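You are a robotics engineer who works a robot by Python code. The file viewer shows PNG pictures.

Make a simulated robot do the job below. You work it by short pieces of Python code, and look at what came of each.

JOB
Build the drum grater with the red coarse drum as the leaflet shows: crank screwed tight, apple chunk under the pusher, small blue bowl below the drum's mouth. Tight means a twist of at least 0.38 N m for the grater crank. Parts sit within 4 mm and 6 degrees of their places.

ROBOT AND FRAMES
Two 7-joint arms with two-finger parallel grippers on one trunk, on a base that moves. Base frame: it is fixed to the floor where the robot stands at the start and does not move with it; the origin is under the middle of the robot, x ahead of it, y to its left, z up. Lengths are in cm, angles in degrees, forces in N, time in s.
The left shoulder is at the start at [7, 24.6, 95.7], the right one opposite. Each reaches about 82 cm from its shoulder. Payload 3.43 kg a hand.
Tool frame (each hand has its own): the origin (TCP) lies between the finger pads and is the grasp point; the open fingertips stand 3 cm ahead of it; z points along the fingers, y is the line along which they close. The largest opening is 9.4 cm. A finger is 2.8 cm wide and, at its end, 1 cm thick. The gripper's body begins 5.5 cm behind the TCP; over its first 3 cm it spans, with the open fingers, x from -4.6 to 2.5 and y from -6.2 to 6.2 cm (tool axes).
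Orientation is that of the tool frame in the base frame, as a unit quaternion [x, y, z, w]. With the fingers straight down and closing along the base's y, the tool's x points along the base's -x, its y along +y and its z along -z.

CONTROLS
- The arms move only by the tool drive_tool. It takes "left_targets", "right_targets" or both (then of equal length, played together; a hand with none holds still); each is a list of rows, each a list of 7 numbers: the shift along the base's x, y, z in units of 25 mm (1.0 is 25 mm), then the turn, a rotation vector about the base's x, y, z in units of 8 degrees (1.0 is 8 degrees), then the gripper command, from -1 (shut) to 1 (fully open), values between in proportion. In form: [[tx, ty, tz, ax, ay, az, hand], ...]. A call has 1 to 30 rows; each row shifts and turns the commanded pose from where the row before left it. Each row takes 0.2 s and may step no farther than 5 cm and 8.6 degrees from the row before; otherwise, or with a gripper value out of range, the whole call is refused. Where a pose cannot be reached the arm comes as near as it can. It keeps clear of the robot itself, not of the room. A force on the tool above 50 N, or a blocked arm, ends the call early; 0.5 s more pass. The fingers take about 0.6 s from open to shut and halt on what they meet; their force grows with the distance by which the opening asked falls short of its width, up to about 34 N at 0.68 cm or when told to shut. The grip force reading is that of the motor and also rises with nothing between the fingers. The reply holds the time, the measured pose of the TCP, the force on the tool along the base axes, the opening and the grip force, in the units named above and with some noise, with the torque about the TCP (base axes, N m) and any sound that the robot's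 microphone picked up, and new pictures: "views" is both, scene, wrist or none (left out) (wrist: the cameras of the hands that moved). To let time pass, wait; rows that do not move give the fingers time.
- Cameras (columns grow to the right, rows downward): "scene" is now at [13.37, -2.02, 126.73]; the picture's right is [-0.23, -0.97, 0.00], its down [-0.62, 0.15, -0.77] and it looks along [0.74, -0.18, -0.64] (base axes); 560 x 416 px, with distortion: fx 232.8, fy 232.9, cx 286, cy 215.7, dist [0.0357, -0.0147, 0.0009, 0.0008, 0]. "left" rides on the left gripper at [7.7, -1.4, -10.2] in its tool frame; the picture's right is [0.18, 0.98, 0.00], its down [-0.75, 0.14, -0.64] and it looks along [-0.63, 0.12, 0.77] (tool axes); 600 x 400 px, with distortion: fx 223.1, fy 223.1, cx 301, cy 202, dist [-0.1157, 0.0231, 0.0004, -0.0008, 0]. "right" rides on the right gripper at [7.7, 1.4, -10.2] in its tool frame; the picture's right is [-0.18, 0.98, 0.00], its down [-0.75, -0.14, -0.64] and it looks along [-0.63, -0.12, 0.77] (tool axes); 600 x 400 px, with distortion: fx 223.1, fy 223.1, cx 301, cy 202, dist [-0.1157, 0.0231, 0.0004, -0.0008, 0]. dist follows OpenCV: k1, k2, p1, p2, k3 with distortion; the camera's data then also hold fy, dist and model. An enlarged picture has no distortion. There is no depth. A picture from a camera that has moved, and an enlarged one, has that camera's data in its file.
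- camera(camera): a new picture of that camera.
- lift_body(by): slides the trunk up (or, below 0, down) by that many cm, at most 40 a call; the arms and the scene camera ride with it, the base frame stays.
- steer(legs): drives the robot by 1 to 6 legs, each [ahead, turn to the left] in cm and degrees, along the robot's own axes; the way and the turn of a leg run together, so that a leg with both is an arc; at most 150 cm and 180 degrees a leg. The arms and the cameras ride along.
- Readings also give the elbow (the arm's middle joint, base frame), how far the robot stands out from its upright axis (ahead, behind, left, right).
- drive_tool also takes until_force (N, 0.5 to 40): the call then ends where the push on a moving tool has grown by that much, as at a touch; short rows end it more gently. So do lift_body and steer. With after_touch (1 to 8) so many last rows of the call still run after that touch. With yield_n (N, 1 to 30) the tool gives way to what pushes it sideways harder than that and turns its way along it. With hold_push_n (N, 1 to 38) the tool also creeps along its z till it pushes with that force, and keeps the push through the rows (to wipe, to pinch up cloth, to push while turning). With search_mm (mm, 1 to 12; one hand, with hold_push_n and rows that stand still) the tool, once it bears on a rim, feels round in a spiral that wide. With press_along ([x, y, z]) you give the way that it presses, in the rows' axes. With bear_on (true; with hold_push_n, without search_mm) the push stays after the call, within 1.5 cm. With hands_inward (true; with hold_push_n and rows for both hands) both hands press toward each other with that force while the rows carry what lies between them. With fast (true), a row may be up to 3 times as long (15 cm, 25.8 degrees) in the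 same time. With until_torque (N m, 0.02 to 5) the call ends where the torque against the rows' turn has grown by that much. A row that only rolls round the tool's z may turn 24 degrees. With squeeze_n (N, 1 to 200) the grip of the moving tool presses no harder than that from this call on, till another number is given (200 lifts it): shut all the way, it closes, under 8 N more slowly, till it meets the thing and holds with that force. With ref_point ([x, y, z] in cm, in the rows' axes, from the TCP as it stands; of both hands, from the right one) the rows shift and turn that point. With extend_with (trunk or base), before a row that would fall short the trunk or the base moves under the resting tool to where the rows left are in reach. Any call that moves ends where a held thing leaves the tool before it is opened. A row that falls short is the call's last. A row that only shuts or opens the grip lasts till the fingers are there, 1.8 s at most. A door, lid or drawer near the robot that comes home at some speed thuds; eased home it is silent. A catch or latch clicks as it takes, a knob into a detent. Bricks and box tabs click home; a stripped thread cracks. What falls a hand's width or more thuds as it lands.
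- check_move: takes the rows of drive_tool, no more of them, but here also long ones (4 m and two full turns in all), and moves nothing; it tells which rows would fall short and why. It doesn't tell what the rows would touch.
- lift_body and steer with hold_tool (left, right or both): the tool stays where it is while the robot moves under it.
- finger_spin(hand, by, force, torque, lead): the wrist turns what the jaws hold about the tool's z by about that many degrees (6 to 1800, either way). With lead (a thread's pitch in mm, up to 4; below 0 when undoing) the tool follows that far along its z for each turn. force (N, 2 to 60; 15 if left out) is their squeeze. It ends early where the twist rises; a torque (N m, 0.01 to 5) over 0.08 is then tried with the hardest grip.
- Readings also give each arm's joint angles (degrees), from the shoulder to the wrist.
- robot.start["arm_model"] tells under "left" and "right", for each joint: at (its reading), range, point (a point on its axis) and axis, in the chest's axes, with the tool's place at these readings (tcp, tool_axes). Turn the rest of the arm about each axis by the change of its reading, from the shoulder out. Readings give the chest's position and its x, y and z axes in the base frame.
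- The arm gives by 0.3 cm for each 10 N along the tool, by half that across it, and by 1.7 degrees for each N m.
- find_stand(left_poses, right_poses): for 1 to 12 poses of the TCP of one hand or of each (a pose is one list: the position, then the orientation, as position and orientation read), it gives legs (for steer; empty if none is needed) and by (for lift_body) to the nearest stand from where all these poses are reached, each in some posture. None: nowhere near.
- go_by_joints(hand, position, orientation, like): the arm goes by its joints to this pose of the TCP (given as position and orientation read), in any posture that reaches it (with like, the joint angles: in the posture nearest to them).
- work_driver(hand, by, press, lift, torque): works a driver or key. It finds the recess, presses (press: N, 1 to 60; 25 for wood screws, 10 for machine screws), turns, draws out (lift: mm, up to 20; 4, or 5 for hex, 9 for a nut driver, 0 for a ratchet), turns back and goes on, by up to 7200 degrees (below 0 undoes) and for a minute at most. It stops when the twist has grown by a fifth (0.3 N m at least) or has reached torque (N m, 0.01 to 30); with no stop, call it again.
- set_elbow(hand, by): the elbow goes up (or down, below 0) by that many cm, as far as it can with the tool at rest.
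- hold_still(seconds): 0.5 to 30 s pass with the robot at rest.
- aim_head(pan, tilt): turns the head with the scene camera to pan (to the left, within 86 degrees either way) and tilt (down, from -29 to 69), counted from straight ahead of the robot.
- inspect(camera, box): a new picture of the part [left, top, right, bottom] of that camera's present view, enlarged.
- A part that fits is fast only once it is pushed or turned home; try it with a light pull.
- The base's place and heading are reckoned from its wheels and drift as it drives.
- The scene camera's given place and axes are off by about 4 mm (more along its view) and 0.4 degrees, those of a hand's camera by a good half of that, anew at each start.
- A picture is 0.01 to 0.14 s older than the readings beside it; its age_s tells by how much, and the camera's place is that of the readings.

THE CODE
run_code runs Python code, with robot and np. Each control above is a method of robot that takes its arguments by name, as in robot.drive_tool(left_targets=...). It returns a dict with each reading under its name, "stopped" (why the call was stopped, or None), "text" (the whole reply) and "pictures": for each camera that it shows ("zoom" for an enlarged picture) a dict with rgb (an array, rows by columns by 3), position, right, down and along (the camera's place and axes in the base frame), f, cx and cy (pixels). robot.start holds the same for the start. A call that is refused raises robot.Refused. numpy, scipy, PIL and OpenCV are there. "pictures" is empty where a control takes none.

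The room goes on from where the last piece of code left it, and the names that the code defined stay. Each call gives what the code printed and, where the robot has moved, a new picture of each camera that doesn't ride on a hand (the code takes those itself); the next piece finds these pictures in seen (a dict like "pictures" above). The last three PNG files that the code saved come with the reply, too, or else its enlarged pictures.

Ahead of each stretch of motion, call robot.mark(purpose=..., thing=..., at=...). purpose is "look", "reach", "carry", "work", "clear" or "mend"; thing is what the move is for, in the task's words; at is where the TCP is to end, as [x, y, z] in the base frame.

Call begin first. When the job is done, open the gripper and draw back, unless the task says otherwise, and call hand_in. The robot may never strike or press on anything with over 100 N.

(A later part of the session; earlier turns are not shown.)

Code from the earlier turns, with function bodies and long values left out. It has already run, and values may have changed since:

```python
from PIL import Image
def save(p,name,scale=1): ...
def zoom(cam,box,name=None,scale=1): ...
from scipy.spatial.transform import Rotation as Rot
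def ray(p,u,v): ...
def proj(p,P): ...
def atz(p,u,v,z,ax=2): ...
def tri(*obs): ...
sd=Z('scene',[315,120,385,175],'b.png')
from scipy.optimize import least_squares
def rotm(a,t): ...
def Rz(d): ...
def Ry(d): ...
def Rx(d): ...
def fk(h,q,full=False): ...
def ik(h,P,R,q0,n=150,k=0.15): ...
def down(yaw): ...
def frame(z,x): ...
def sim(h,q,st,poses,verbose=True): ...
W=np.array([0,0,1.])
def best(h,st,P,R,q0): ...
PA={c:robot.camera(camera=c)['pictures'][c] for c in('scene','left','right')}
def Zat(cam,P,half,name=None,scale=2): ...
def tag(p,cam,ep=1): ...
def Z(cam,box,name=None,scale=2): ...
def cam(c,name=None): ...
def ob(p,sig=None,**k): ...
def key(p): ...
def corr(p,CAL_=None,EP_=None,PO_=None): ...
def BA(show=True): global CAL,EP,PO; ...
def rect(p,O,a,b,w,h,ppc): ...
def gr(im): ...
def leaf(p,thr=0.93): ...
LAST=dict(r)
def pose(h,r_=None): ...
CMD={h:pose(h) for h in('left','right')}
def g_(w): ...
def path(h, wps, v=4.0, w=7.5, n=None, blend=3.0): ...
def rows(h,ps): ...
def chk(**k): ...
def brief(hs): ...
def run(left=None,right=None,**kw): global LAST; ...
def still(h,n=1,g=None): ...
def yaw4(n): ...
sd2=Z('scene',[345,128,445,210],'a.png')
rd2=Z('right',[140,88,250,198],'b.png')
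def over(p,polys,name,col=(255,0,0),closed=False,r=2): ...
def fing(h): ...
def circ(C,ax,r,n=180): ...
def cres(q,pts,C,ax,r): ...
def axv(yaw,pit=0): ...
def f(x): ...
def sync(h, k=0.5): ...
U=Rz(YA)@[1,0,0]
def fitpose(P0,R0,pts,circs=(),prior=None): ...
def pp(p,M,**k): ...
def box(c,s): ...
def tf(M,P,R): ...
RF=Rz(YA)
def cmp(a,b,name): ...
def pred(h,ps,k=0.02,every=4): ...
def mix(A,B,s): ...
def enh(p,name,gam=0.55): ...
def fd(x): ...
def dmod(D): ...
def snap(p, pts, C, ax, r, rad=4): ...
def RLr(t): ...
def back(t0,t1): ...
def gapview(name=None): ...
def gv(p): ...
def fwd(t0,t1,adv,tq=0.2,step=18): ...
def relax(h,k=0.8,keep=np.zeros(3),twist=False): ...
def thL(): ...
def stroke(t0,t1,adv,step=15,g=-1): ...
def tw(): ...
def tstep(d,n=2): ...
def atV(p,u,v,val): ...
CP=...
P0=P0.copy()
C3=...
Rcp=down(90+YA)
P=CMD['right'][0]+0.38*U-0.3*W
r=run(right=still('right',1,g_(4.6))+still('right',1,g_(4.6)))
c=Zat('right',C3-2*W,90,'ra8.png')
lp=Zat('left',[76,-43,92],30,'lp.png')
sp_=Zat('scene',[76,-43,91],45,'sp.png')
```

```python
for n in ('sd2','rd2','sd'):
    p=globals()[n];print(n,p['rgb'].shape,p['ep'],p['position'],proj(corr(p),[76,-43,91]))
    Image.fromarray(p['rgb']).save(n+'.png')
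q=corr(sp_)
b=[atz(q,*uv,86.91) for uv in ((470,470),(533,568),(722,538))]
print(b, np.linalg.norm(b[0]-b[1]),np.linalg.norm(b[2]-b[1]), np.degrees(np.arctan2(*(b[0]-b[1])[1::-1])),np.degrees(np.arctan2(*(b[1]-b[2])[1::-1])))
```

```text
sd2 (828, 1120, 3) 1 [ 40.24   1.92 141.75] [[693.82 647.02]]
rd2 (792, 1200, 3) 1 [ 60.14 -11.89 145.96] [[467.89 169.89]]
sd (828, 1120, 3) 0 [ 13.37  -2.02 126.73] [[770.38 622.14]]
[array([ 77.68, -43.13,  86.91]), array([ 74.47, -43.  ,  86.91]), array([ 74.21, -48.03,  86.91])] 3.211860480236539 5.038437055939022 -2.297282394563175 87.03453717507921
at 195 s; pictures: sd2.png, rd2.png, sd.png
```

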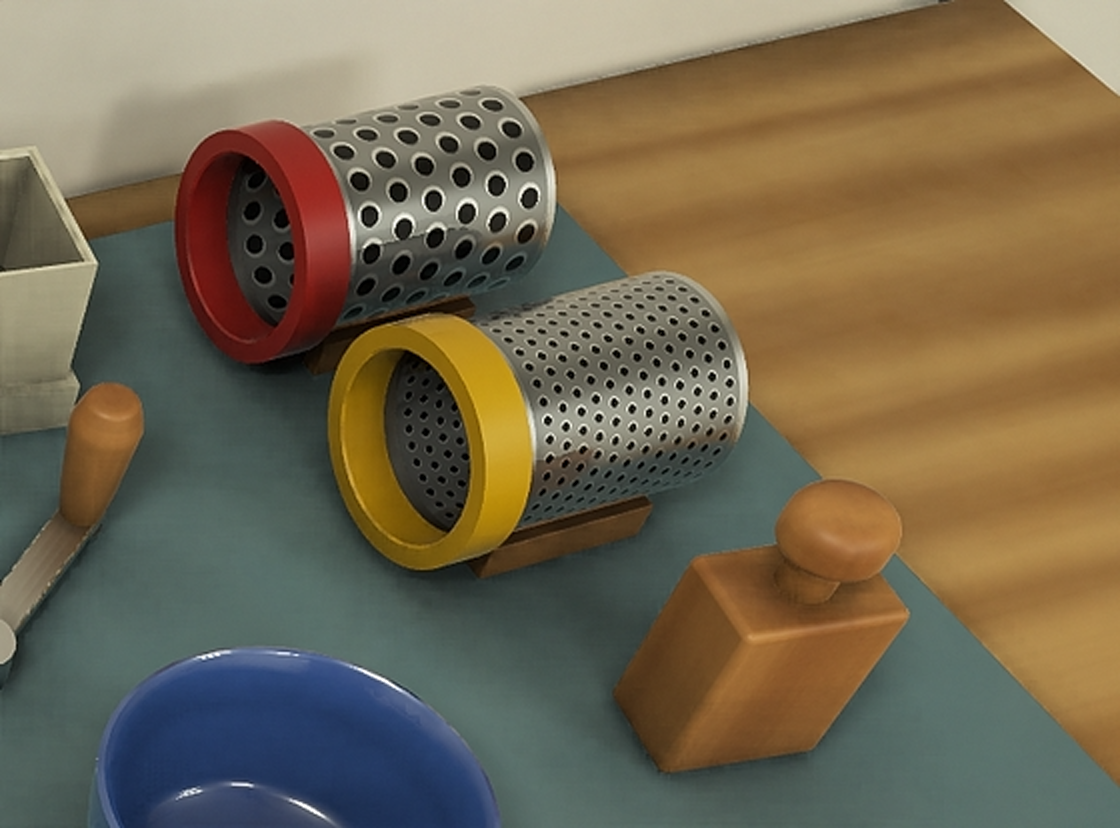

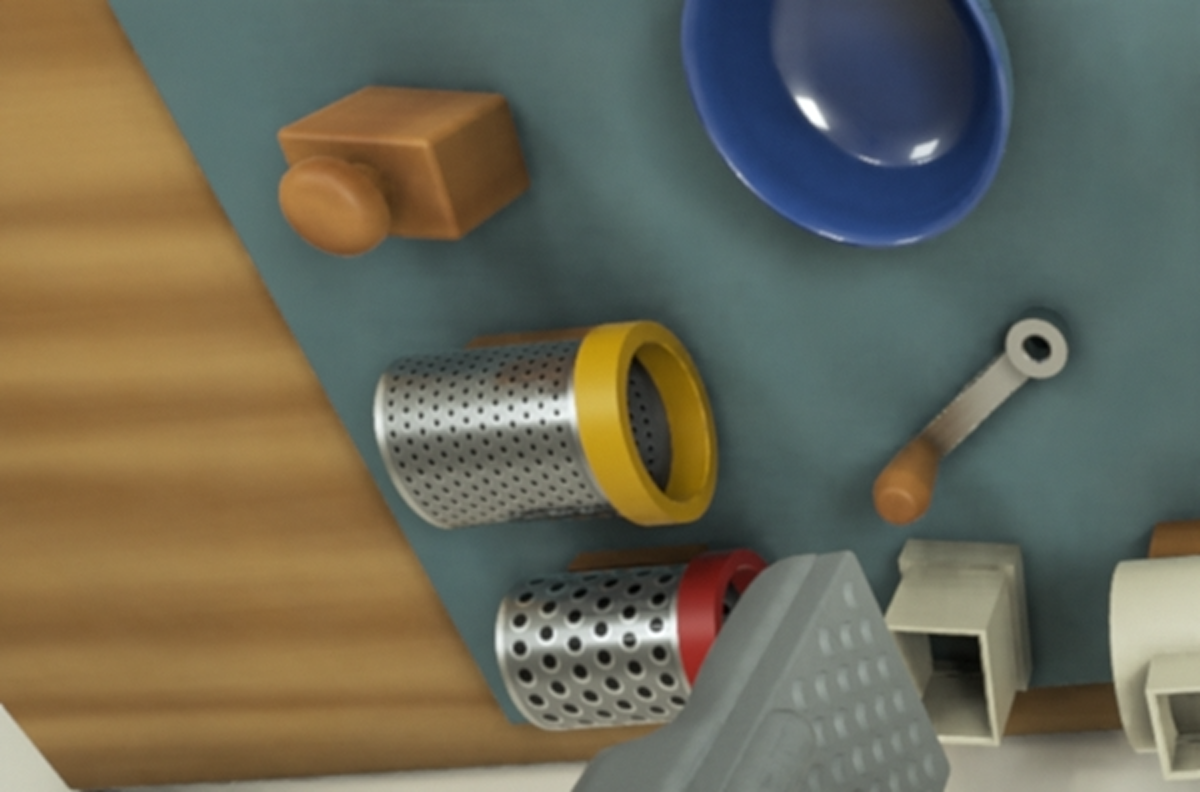

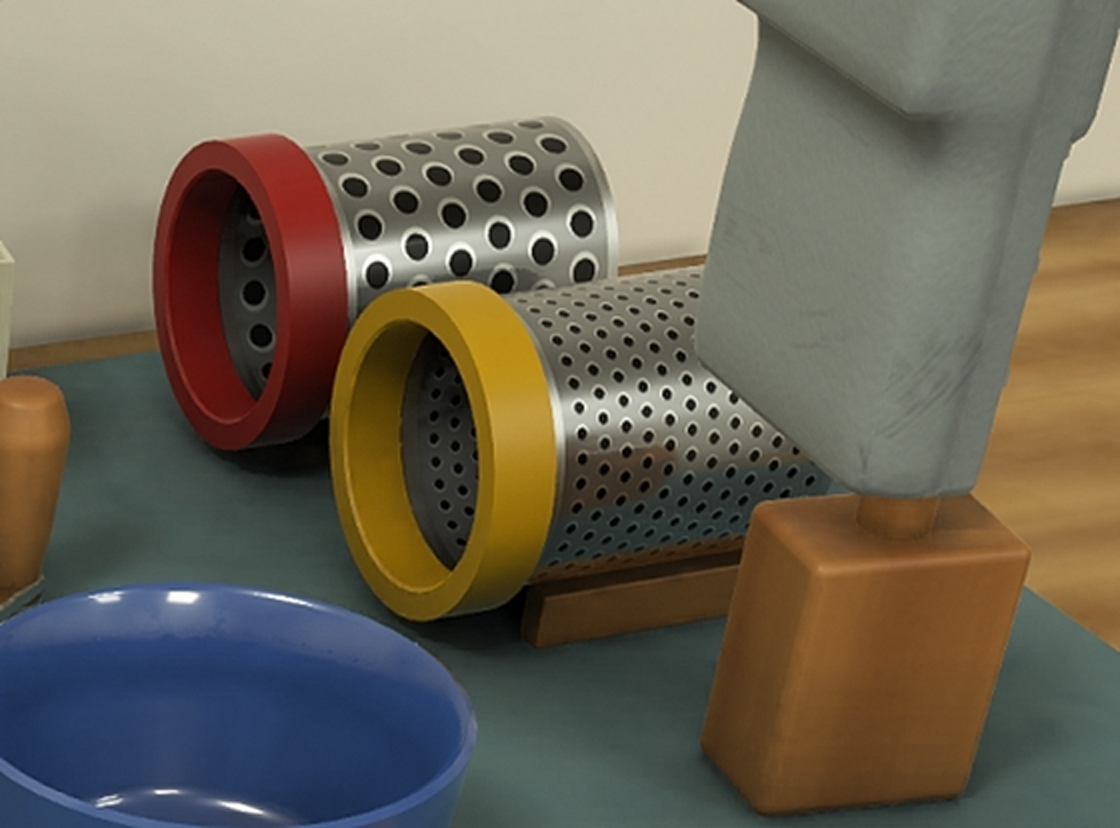

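```python
def pm(a,b,h):
    M={}
    for n,(sx,sy) in dict(NL=(-1,1),NR=(-1,-1),FR=(1,-1),FL=(1,1)).items():
        M['t'+n]=np.array([sx*a/2,sy*b/2,h]);M['b'+n]=np.array([sx*a/2,sy*b/2,0])
    return M
OBS=[(sd2,dict(tFL=(694,556),tNL=(748,641),tNR=(913,615),bFL=(612,695),bNL=(664,775),bNR=(814,750))),
(rd2,dict(tNL=(430,142),tNR=(273,133),tFL=(460,241),bNR=(368,85),bNL=(505,94),bFL=(531,188))),
(sd,dict(tFL=(752,503),tNL=(818,570),tNR=(1035,550),bFL=(698,750),bNL=(760,816),bNR=(967,797))),
(sp_,dict(tFL=(571,298),tNL=(638,403),bFL=(469,468),bNL=(533,569),bNR=(722,538))),
(lp,dict(tFL=(533,285),tFR=(585,228)))]
def f(x):
    M=pm(*x[4:7]);R=Rz(x[3]);o=[]
    for p,d in OBS:
        q=corr(p)
        for n,uv in d.items(): o.append((proj(q,x[:3]+R@M[n])[0]-uv)/p['f']*1000)
    for p,uv in ((sd2,(839,530)),(rd2,(334,205))):
        o.append((proj(corr(p),x[:3]+[0,0,x[7]])[0]-uv)/p['f']*1000)
    o.append([(x[2]-86.91)/0.05])
    return np.concatenate(o)
s=least_squares(f,[76,-45.5,86.91,-3,3.25,5,6,8.5],loss='soft_l1',f_scale=2);print(s.x,np.round(s.fun,1))
PU=s.x.copy()
def pmod(a,b,h,zk): return box(np.array([0,0,h/2]),(a,b,h))+[circ([0,0,zk],W,1.5,40),circ([0,0,h],W,0.8,40)]
PM=pmod(*PU[4:8])
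over(lp,tf(PM,PU[:3],Rz(PU[3])),'o1.png');over(sd2,tf(PM,PU[:3],Rz(PU[3])),'o2.png')
q=corr(lp)
for uv in ((640,98),(576,160),(603,210),(598,262)): print(atz(q,*uv,PU[1],1))
```

```text
[ 75.98 -45.5   86.95  -3.17   3.23   5.03   6.03   8.23] [-0.4  0.3  0.4 -0.7  0.3 -0.1 -0.7 -0.7 -1.6 -0.4  0.2  0.  -1.9 -0.9  0.7 -1.7 -1.3 -1.9 -0.8  0.3  0.9  0.5  0.5 -1.4  1.   0.3  0.5  0.   0.9  0.4  0.5
 -0.7 -0.3  0.5  0.1  0.2 -0.5  0.5  0.2 -0.8 -0.5  0.  -1.4 -0.7 -1.3 -0.2 -3.2 -0.5 -4.1  0.2 -0.   0.3 -0.   0.6  0.8]
[ 76.   -45.5   96.32]
[ 77.16 -45.5   94.92]
[ 76.48 -45.5   94.1 ]
[ 76.46 -45.5   93.1 ]
at 195 s; pictures: o1.png, o2.png
```

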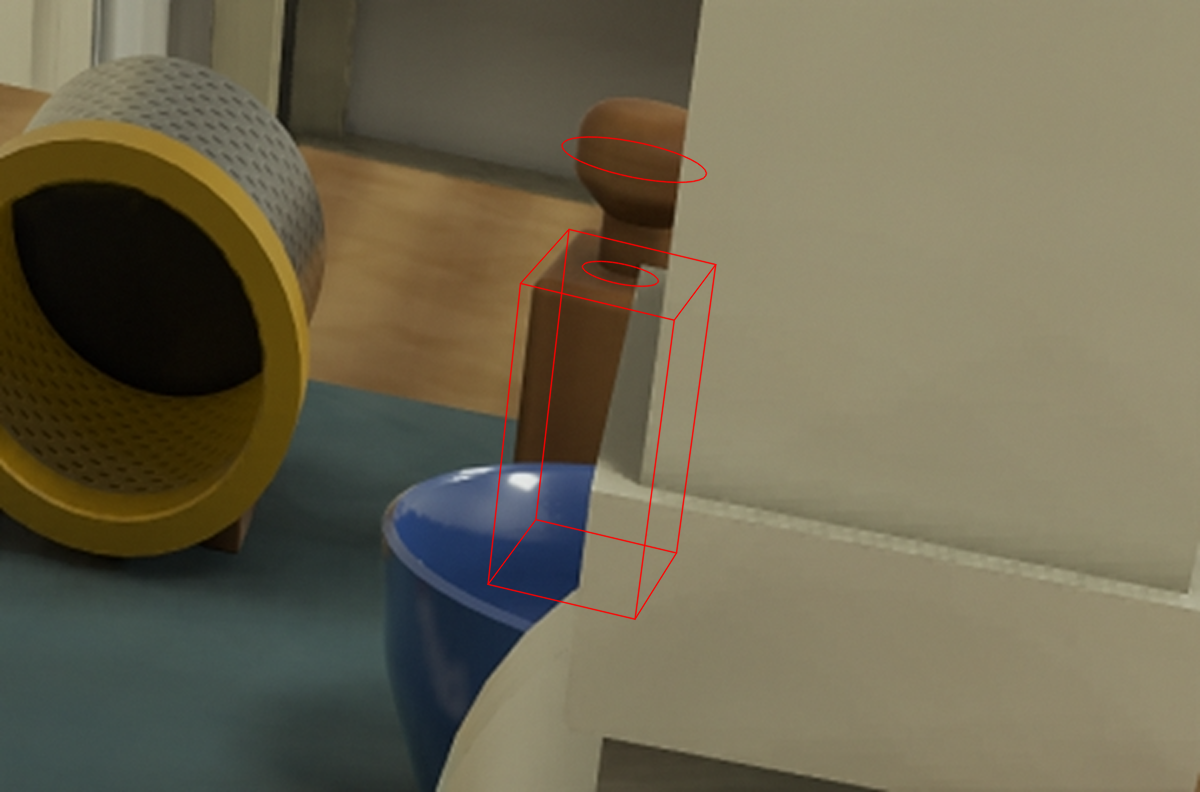

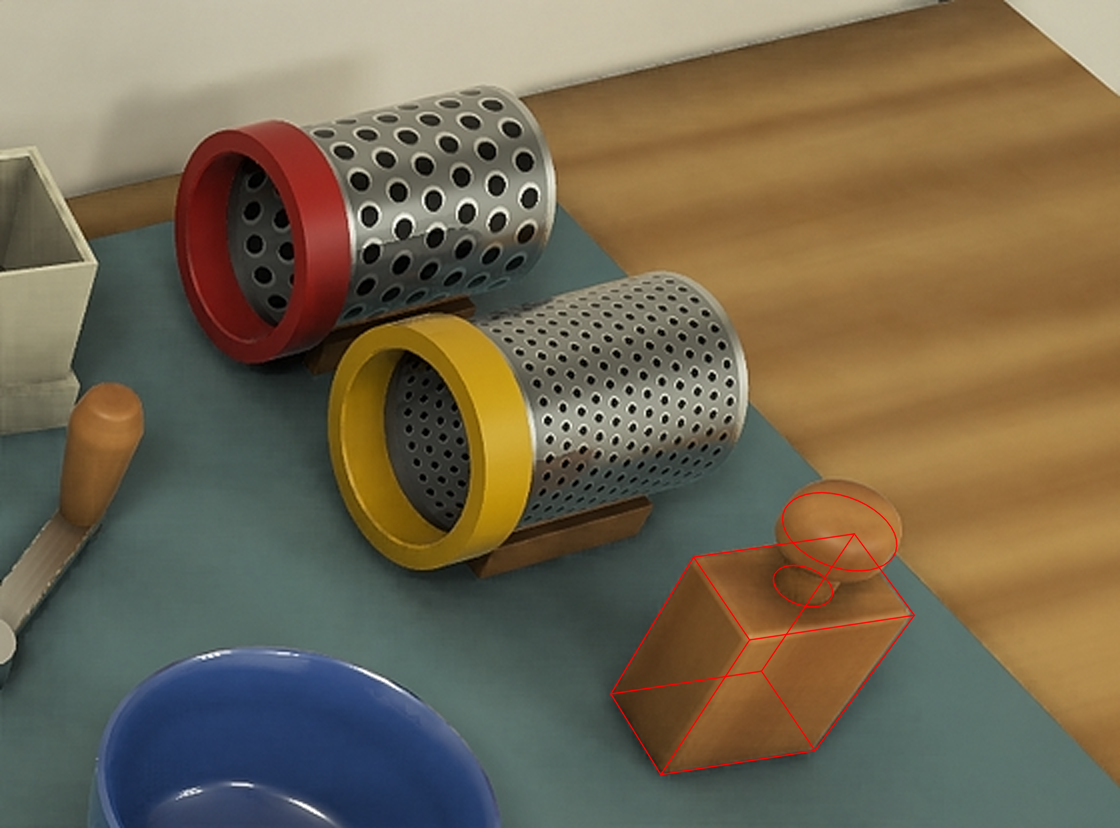

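```python
Rp=down(90+PU[3]);Pp=np.array([75.92,-45.5,95.1])
ps=path('right',[(CMD['right'][0]+[0,-1,3.5],None,g_(4.6)),([75.2,-41,107.5],Rp,g_(5.6)),(Pp+[0,0,5.5],Rp,g_(5.6))],v=4.2)
print(len(ps));chk(right=ps);pred('right',ps+[(Pp,Rp,0)])
```

```text
18
every row is in reach
3 [ 132.   36.   82.  105.  -12. -121.   29.] 0.0 elbow [ 61.3  -30.6  128.73]
7 [ 134.   64.   76.  117.  -13. -131.   22.] 0.0 elbow [ 55.67 -42.2  122.4 ]
11 [ 136.   87.   71.  115.  -14. -150.   15.] 0.0 elbow [ 48.9  -47.56 114.79]
15 [ 132.   99.   70.  102.  -33. -146.  -13.] 0.0 elbow [ 44.83 -48.65 110.5 ]
18 [ 129.  103.   61.  101.  -53. -125.  -33.] 0.0 elbow [ 42.94 -48.74 108.58]
at 195 s; pictures: scene
```

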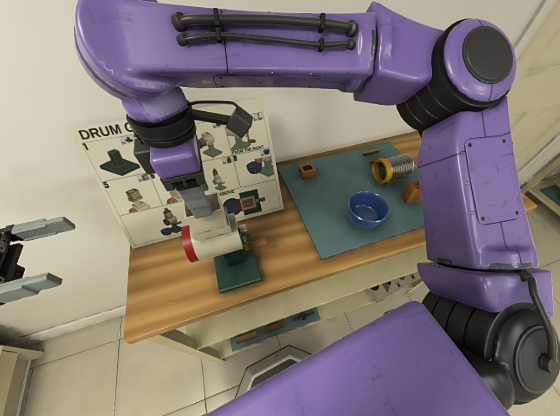

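```python
robot.mark(purpose='reach',thing='pusher',at=[float(x) for x in Pp])
run(right=ps)
rp1=Zat('right',PU[:3]+[0,0,6],90,'rp1.png')
sp1=Zat('scene',PU[:3]+[0,0,8],45,'sp1.png')
over(rp1,tf(PM,PU[:3],Rz(PU[3])),'o1.png')
```

```text
t 199.5 stopped: None ["right joints allow a turn about the tool's z of: [200.0, -160.0]"]
  right [ 75.93 -45.7  100.42] err [ 0.01 -0.2  -0.18] [ 0.32 -0.17 -0.07] F [0.5, 0.3, 1.0] T [-0.03, 0.0, -0.01] open 5.45 0.1 q [ 135.  102.   63.  100.  -42. -138.  -23.] el [44.06, -48.6, 109.15]
at 200 s; pictures: scene, rp1.png, sp1.png, o1.png
```

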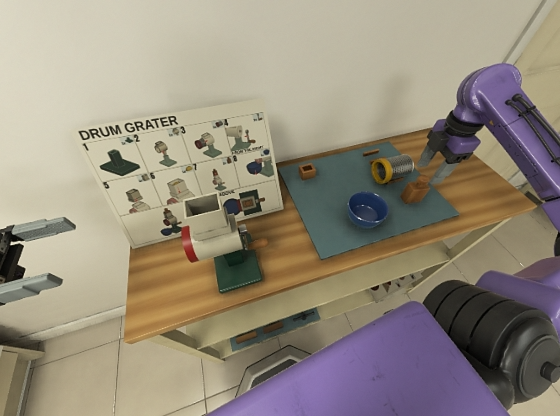

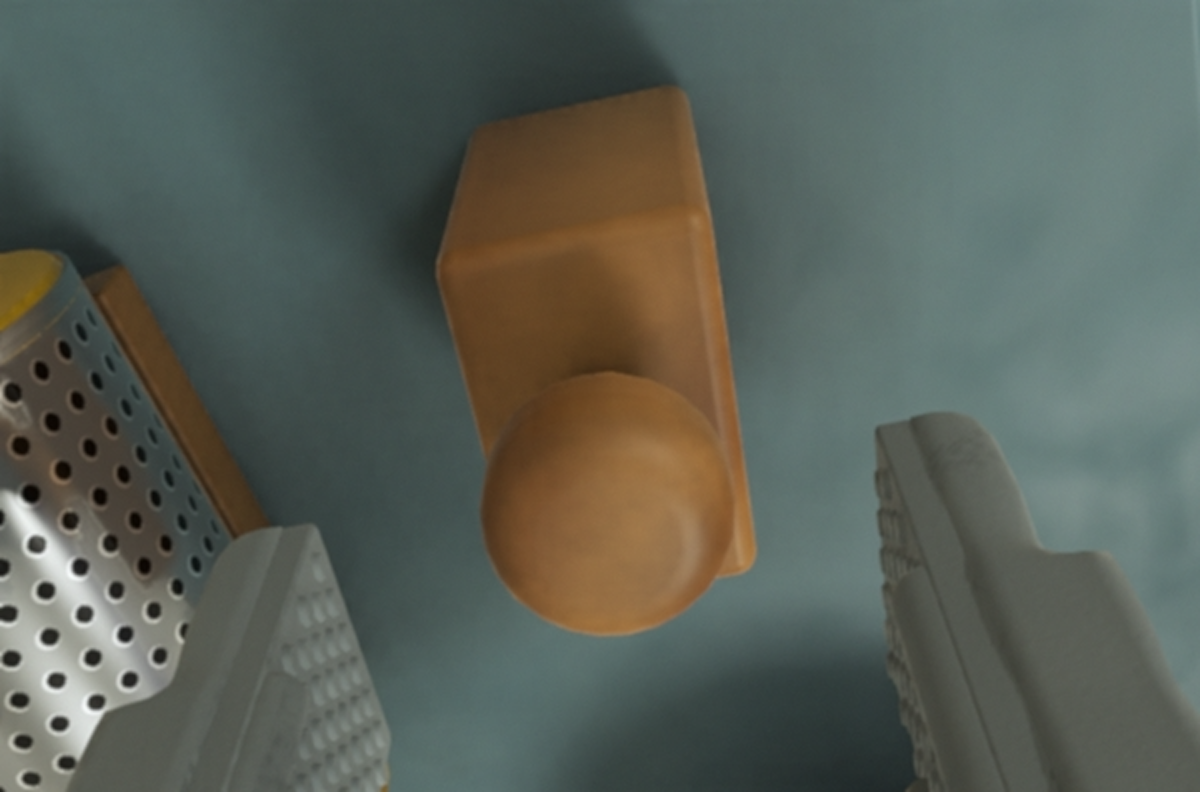

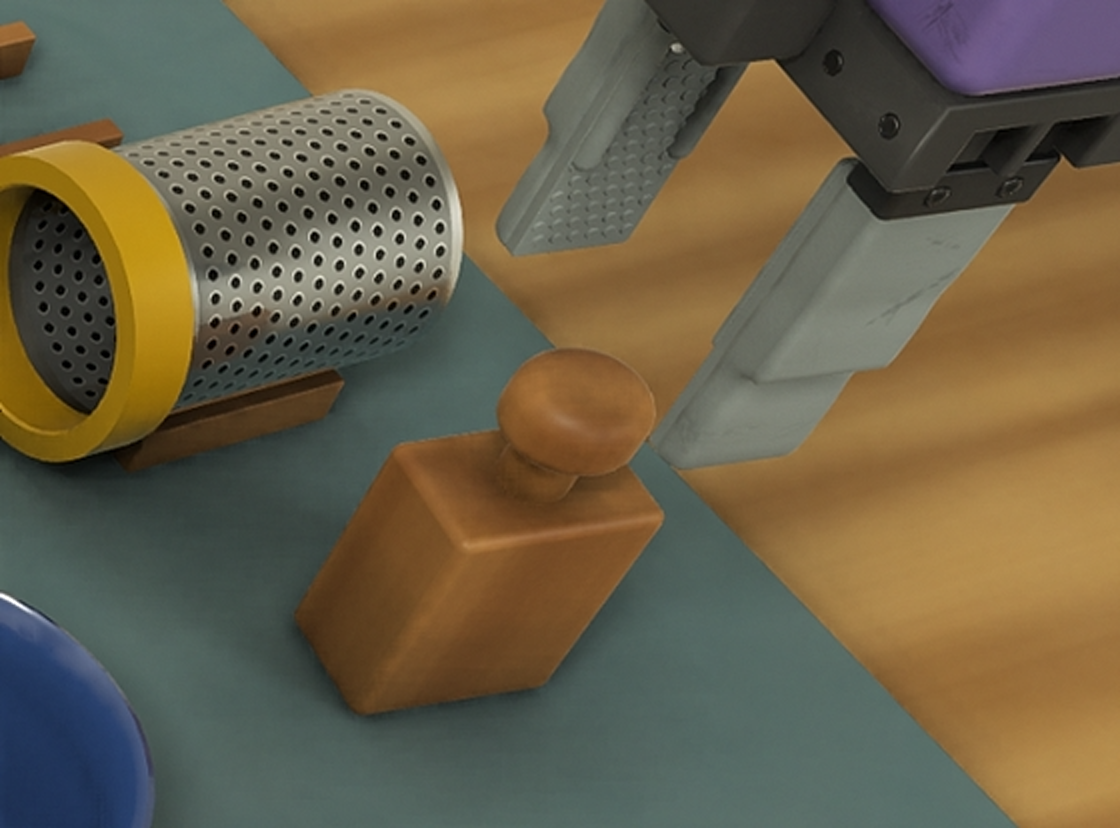

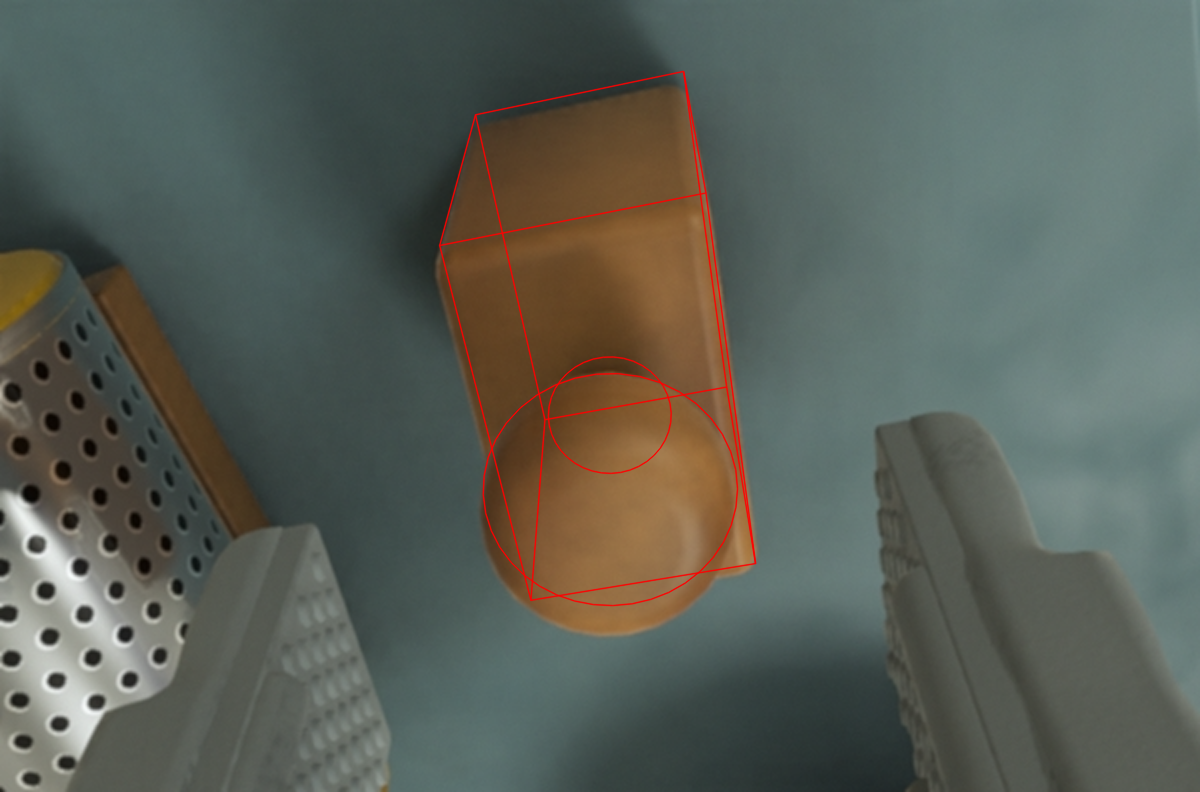

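```python
PMp=pm(*PU[4:7])
Pq,Rq=fitpose(PU[:3],Rz(PU[3]),pp(rp1,PMp,tFR=(434,262),tNR=(705,208),bFR=(474,128),bNR=(684,83),tNL=(759,572)),prior=[1,1,.05,.05,.05,2])
print(Pq,np.degrees(Rot.from_matrix(Rq).as_rotvec()))
yw=np.degrees(Rot.from_matrix(Rq).as_rotvec())[2]
sync('right',0.8)
Pp=np.array([Pq[0],Pq[1],95.12]);Rp=down(90+yw)
robot.mark(purpose='reach',thing='pusher',at=[float(x) for x in Pp])
run(right=path('right',[(Pp,Rp,g_(4.8))],v=1.6))
sp2=Zat('scene',PU[:3]+[0,0,7],45,'sp2.png')
lp2=Zat('left',PU[:3]+[0,0,7],25,'lp2.png')
```

```text
fit rms 1.17 max 3.9
[ 76.   -45.34  86.99] [-0.    0.01 -2.43]
t 201.1 stopped: None ["right joints allow a turn about the tool's z of: [210.0, -150.0]"]
  right [ 76.   -45.35  95.21] err [ 0.   -0.01  0.09] [-0.16  0.   -0.16] F [0.0, 0.4, 0.2] T [0.03, 0.02, 0.01] open 4.84 0.0 q [ 135.  104.   56.  102.  -53. -127.  -31.] el [43.27, -48.89, 107.79]
at 201 s; pictures: scene, sp2.png, lp2.png
```

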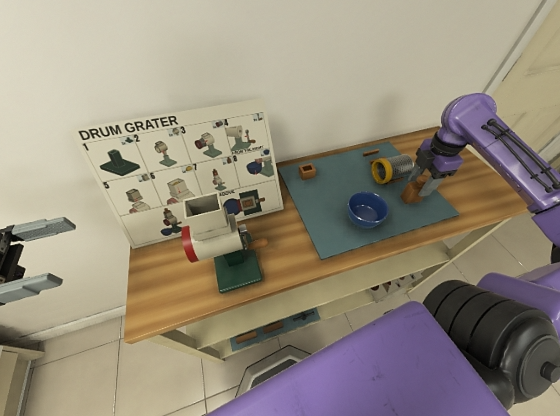

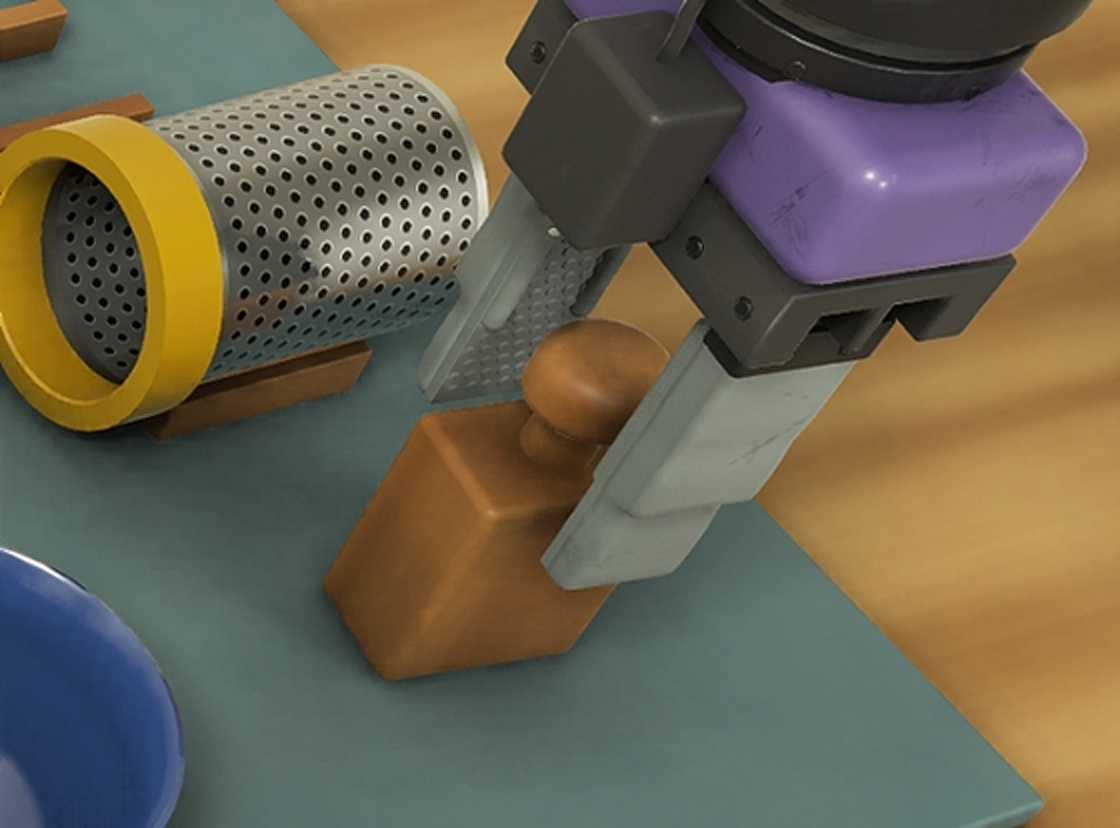

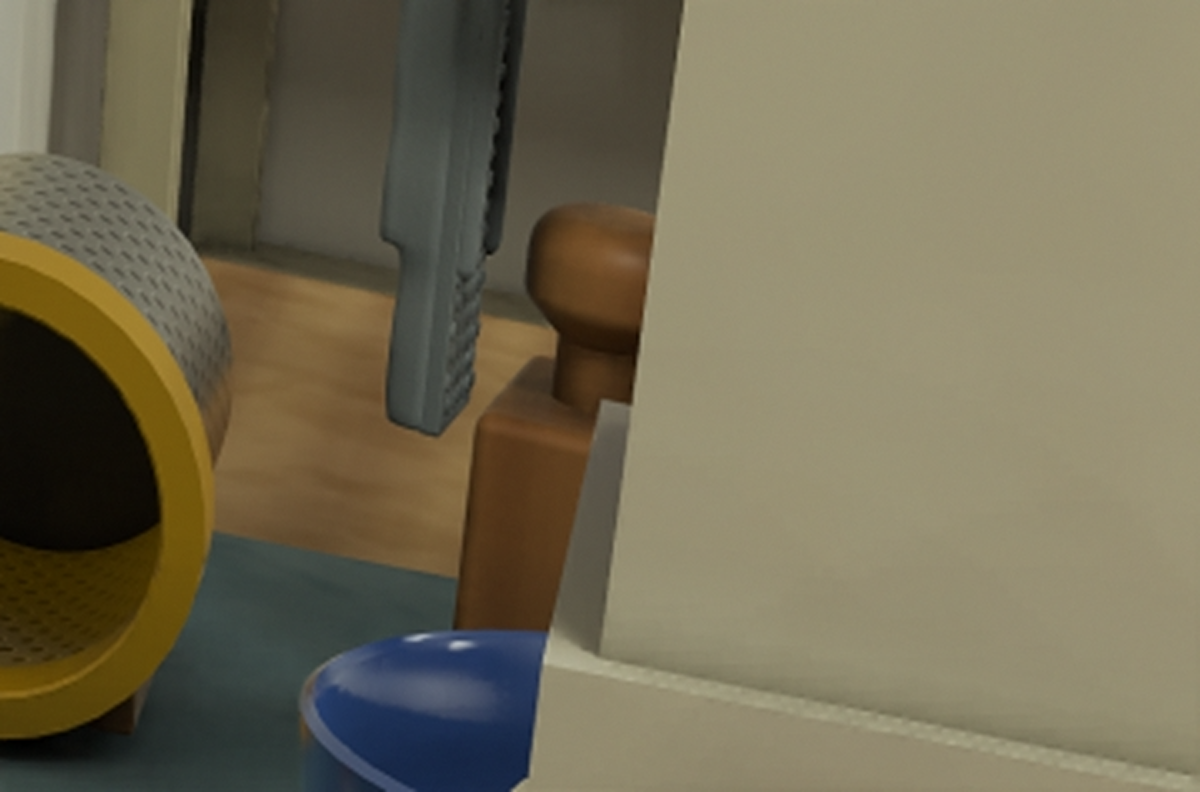

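```python
P=CMD['right'][0]-0.15*W
run(right=[(P,Rp,g_(4.2)),(P,Rp,-1.0),(P,Rp,-1.0)],squeeze_n=22)
bx=(200,130,400,263)
rq0=Z('right',bx)
robot.mark(purpose='carry',thing='pusher',at=[68.0,10.35,114.2])
if 2.7<LAST['right_opening']<3.7:
    run(right=path('right',[(P+[0,0.3,4],None,None)],v=1.6))
rq1=Z('right',bx,'rq1.png');cmp(rq0,rq1,'c.png')
sp3=Zat('scene',PU[:3]+[0,0,9],45,'sp3.png')
```

```text
t 202.4 stopped: None ["right joints allow a turn about the tool's z of: [210.0, -150.0]"]
  right [ 75.97 -45.25  94.97] err [-0.03  0.09  0.  ] [-0.32  0.01  0.16] F [0.0, -0.4, -0.6] T [0.02, 0.0, 0.01] open 3.34 20.1 q [ 135.  104.   55.  102.  -54. -126.  -32.] el [43.34, -48.43, 107.69]
t 203.9 stopped: None ["right joints allow a turn about the tool's z of: [200.0, -160.0]"]
  right [ 75.98 -45.06  99.03] err [-0.02 -0.02  0.06] [-0.32  0.01  0.33] F [-0.1, -0.1, -0.4] T [0.04, -0.02, -0.01] open 3.34 20.0 q [ 134.  102.   61.  101.  -46. -134.  -26.] el [43.83, -48.79, 108.99]
at 204 s; pictures: scene, rq1.png, c.png, sp3.png
```

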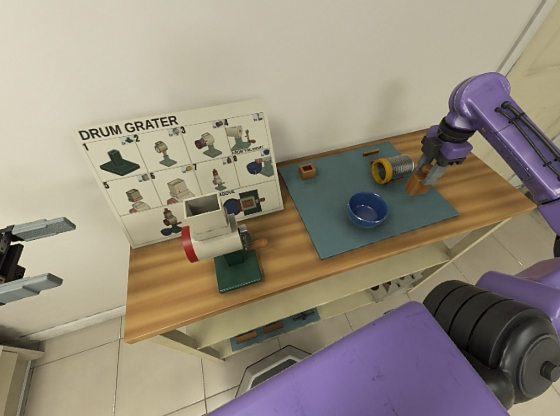

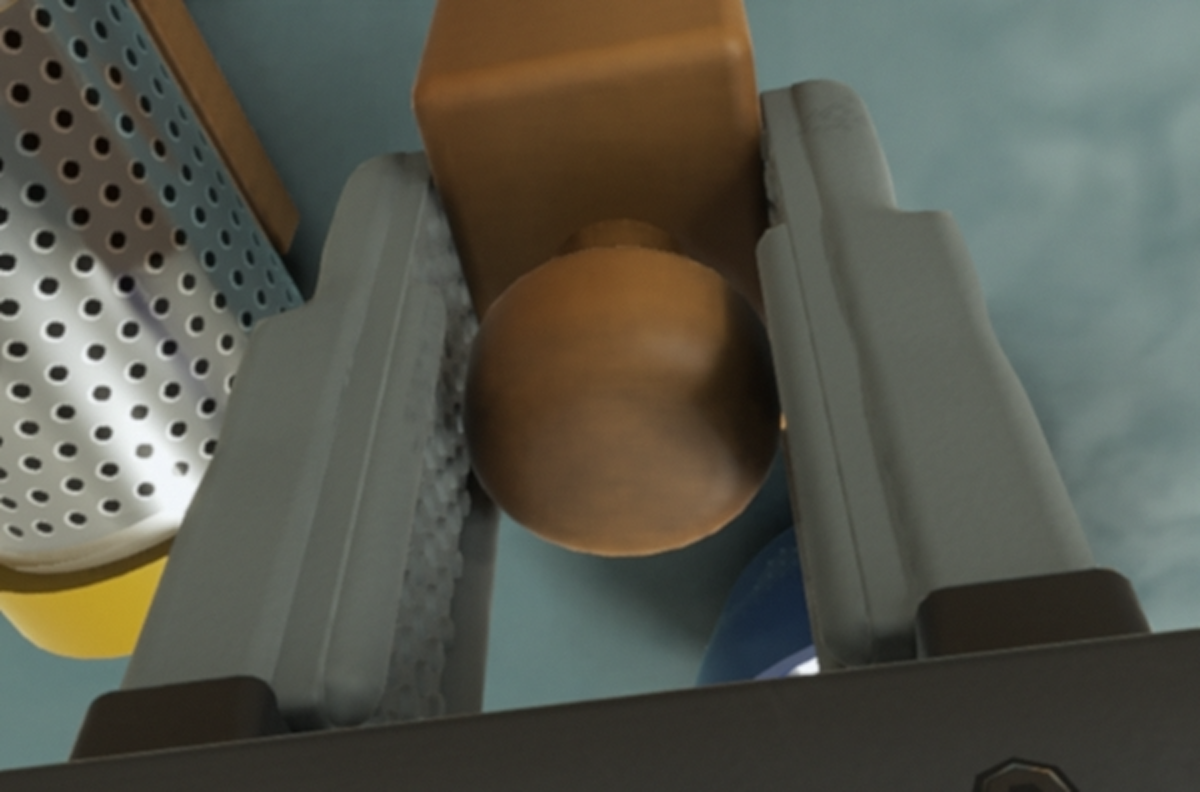

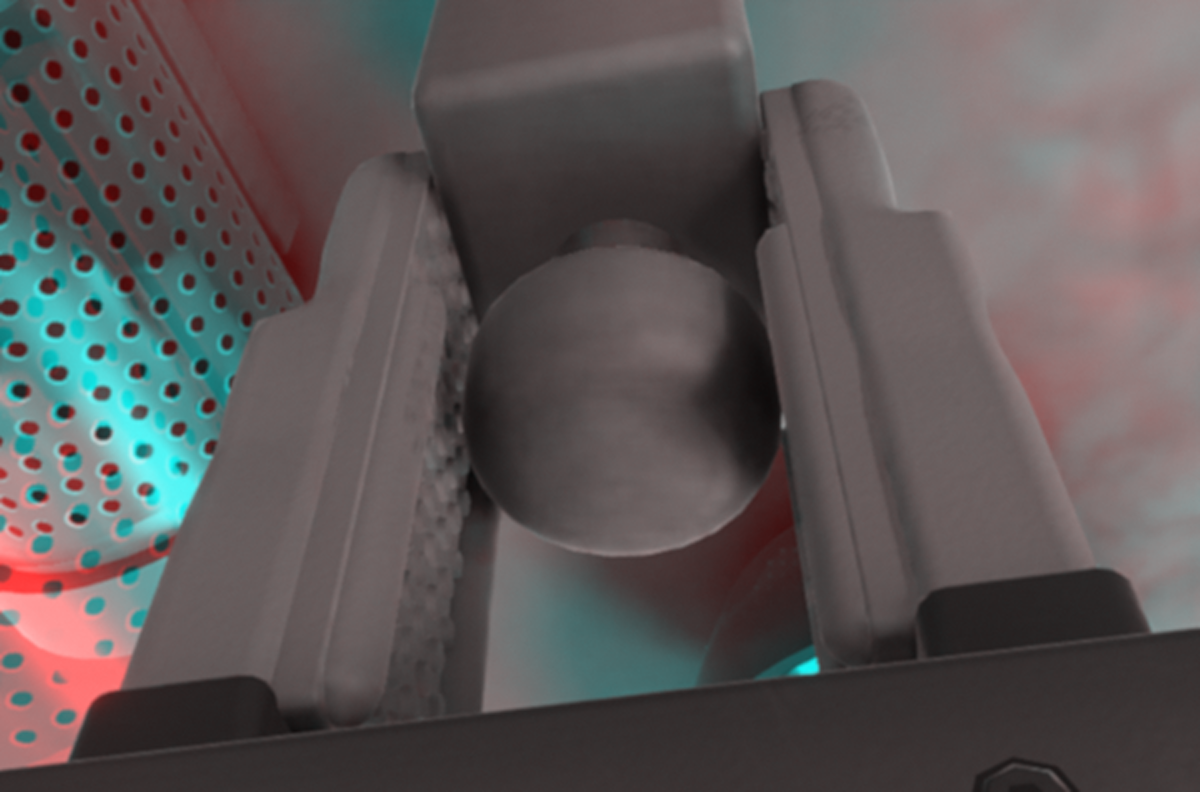

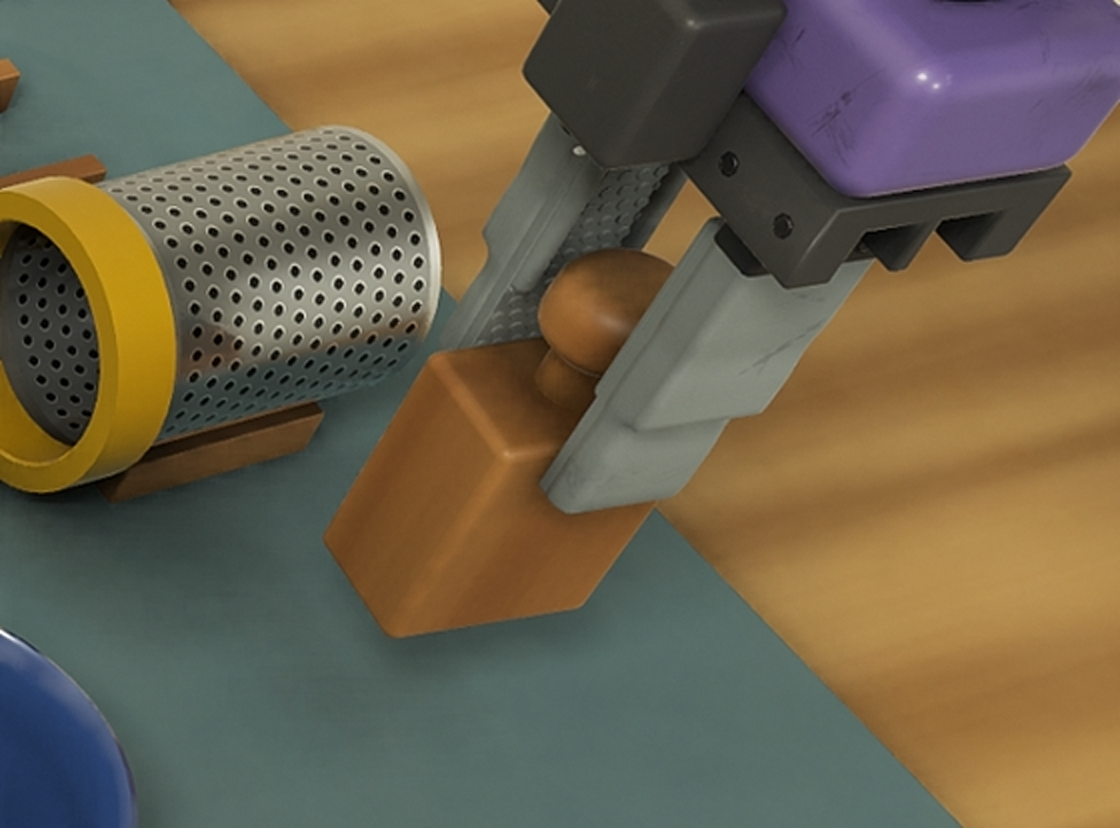

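```python
print(CP)
ra8=c
Pc_,Rc_=fitpose(C3,RF,pp(ra8,CP,FR=(322,265),NR=(775,181),NL=(823,692),FL=(472,743)),prior=[1,1,.3,.1,.1,2])
print(Pc_,np.degrees(Rot.from_matrix(Rc_).as_rotvec()))
# pusher in hand
P0,R0=pose('right')
Pq2,Rq2=fitpose(P0-8.03*W,Rq,pp(rq1,PMp,tFR=(410,95),tNR=(750,30))+pp(sp3,PMp,tFL=(431,353),tNL=(506,459),bFL=(321,541),bNL=(393,641),bNR=(583,607)),prior=[1,1,.1,2,2,2])
print(Pq2-P0,np.degrees(Rot.from_matrix(Rq2).as_rotvec()))
PA=np.array([Pc_[0],Pc_[1],119.8])
ps=path('right',[([75,-39,110],None,None),([69.5,-1,122],Rcp,None),(PA+[0,0,1.2],Rcp,None),(PA,Rcp,None)],v=3.8)
print(len(ps));chk(right=ps);pred('right',ps);print([p[0] for p in ps[-8:]])
```

```text
{'NL': [-2.16, 3.02, 0], 'NR': [-2.16, -3.02, 0], 'FR': [2.16, -3.02, 0], 'bNL': [-2.52, 3.38, -6.6], 'bNR': [-2.52, -3.38, -6.6], 'bFL': [2.52, 3.38, -6.6], 'bFR': [2.52, -3.38, -6.6], 'mFL': [2.52, 3.38, -4.7], 'mNL': [-2.52, 3.38, -4.7]}
Traceback (most recent call last):
  File "code96", line 3, in <module>
    Pc_,Rc_=fitpose(C3,RF,pp(ra8,CP,FR=(322,265),NR=(775,181),NL=(823,692),FL=(472,743)),prior=[1,1,.3,.1,.1,2])
                          ~~^^^^^^^^^^^^^^^^^^^^^^^^^^^^^^^^^^^^^^^^^^^^^^^^^^^^^^^^^^^^
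  File "code25", line 13, in pp
    def pp(p,M,**k): return [(p,M[n],np.array(uv,float)) for n,uv in k.items()]
                                ~^^^
KeyError: 'FL'
at 204 s; pictures: none, as the robot has not moved
```

```python
CP['FL']=[2.16,3.02,0]
Pc_,Rc_=fitpose(C3,RF,pp(ra8,CP,FR=(322,265),NR=(775,181),NL=(823,692),FL=(472,743)),prior=[1,1,.3,.1,.1,2])
print(Pc_,np.degrees(Rot.from_matrix(Rc_).as_rotvec()))
P0,R0=pose('right')
Pq2,Rq2=fitpose(P0-8.03*W,Rq,pp(rq1,PMp,tFR=(410,95),tNR=(750,30))+pp(sp3,PMp,tFL=(431,353),tNL=(506,459),bFL=(321,541),bNL=(393,641),bNR=(583,607)),prior=[1,1,.1,2,2,2])
print(Pq2-P0,np.degrees(Rot.from_matrix(Rq2).as_rotvec()))
PA=np.array([Pc_[0],Pc_[1],119.8])
ps=path('right',[([75,-39,110],None,None),([69.5,-1,122],Rcp,None),(PA+[0,0,1.2],Rcp,None),(PA,Rcp,None)],v=3.8)
print(len(ps));chk(right=ps);pred('right',ps);print([p[0] for p in ps[-8:]])
```

```text
fit rms 0.61 max 1.7
[ 67.8   10.47 110.87] [0.02 0.01 4.18]
fit rms 1.24 max 4.0
[-0.09  0.12 -7.92] [-0.5  -0.24 -1.63]
20
every row is in reach
3 [ 125.   94.   81.  104.  -18. -156.    2.] 0.0 elbow [ 46.29 -48.49 112.6 ]
7 [ 128.   81.   84.  113.   -1. -159.   27.] 0.0 elbow [ 51.18 -46.52 116.96]
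11 [ 133.   59.   83.  110.   -2. -142.   31.] 0.0 elbow [ 56.91 -40.48 124.25]
15 [ 136.   34.   84.   97.   -2. -131.   31.] 0.0 elbow [ 60.25 -29.9  130.7 ]
19 [ 133.   17.   84.   88.   -7. -122.   31.] 0.0 elbow [ 61.45 -21.77 131.82]
[array([ 70.74,  -9.56, 119.3 ]), array([ 70.24,  -6.11, 120.39]), array([ 69.74,  -2.65, 121.4 ]), array([ 69.22,   0.87, 121.77]), array([ 68.69,   4.46, 121.52]), array([ 68.17,   7.99, 121.15]), array([ 67.85,  10.12, 120.7 ]), array([ 67.8 ,  10.47, 119.8 ])]
at 204 s; pictures: scene
```

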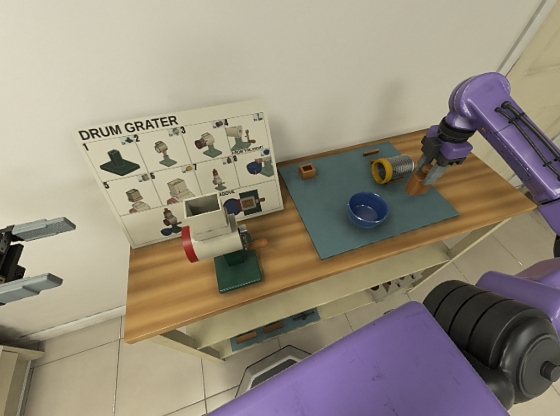

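```python
PA=np.array([67.97,10.38,119.55])
ps=path('right',[([75,-39,110],None,None),([69.5,-1,122],Rcp,None),(PA+[0,0,1.4],Rcp,None),(PA,Rcp,None)],v=3.6)
robot.mark(purpose='carry',thing='pusher',at=[67.95,10.35,114.2])
run(right=ps)
l36=Zat('left',C3+np.array([0,0,2]),75,'l36.png')
s36=Zat('scene',C3+np.array([0,0,1.5]),50,'s36.png')
r36=Zat('right',C3,70,'r36.png')
```

```text
t 209.6 stopped: None ["right joints allow a turn about the tool's z of: [180.0, -240.0]"]
  right [ 68.17  10.48 119.53] err [ 0.2   0.1  -0.02] [ 0.25 -0.23 -0.17] F [0.2, 0.1, -0.4] T [0.03, -0.01, 0.0] open 3.34 19.8 q [ 131.   18.   86.   88.   -8. -124.   32.] el [62.13, -22.05, 130.99]
at 210 s; pictures: scene, l36.png, s36.png, r36.png
```

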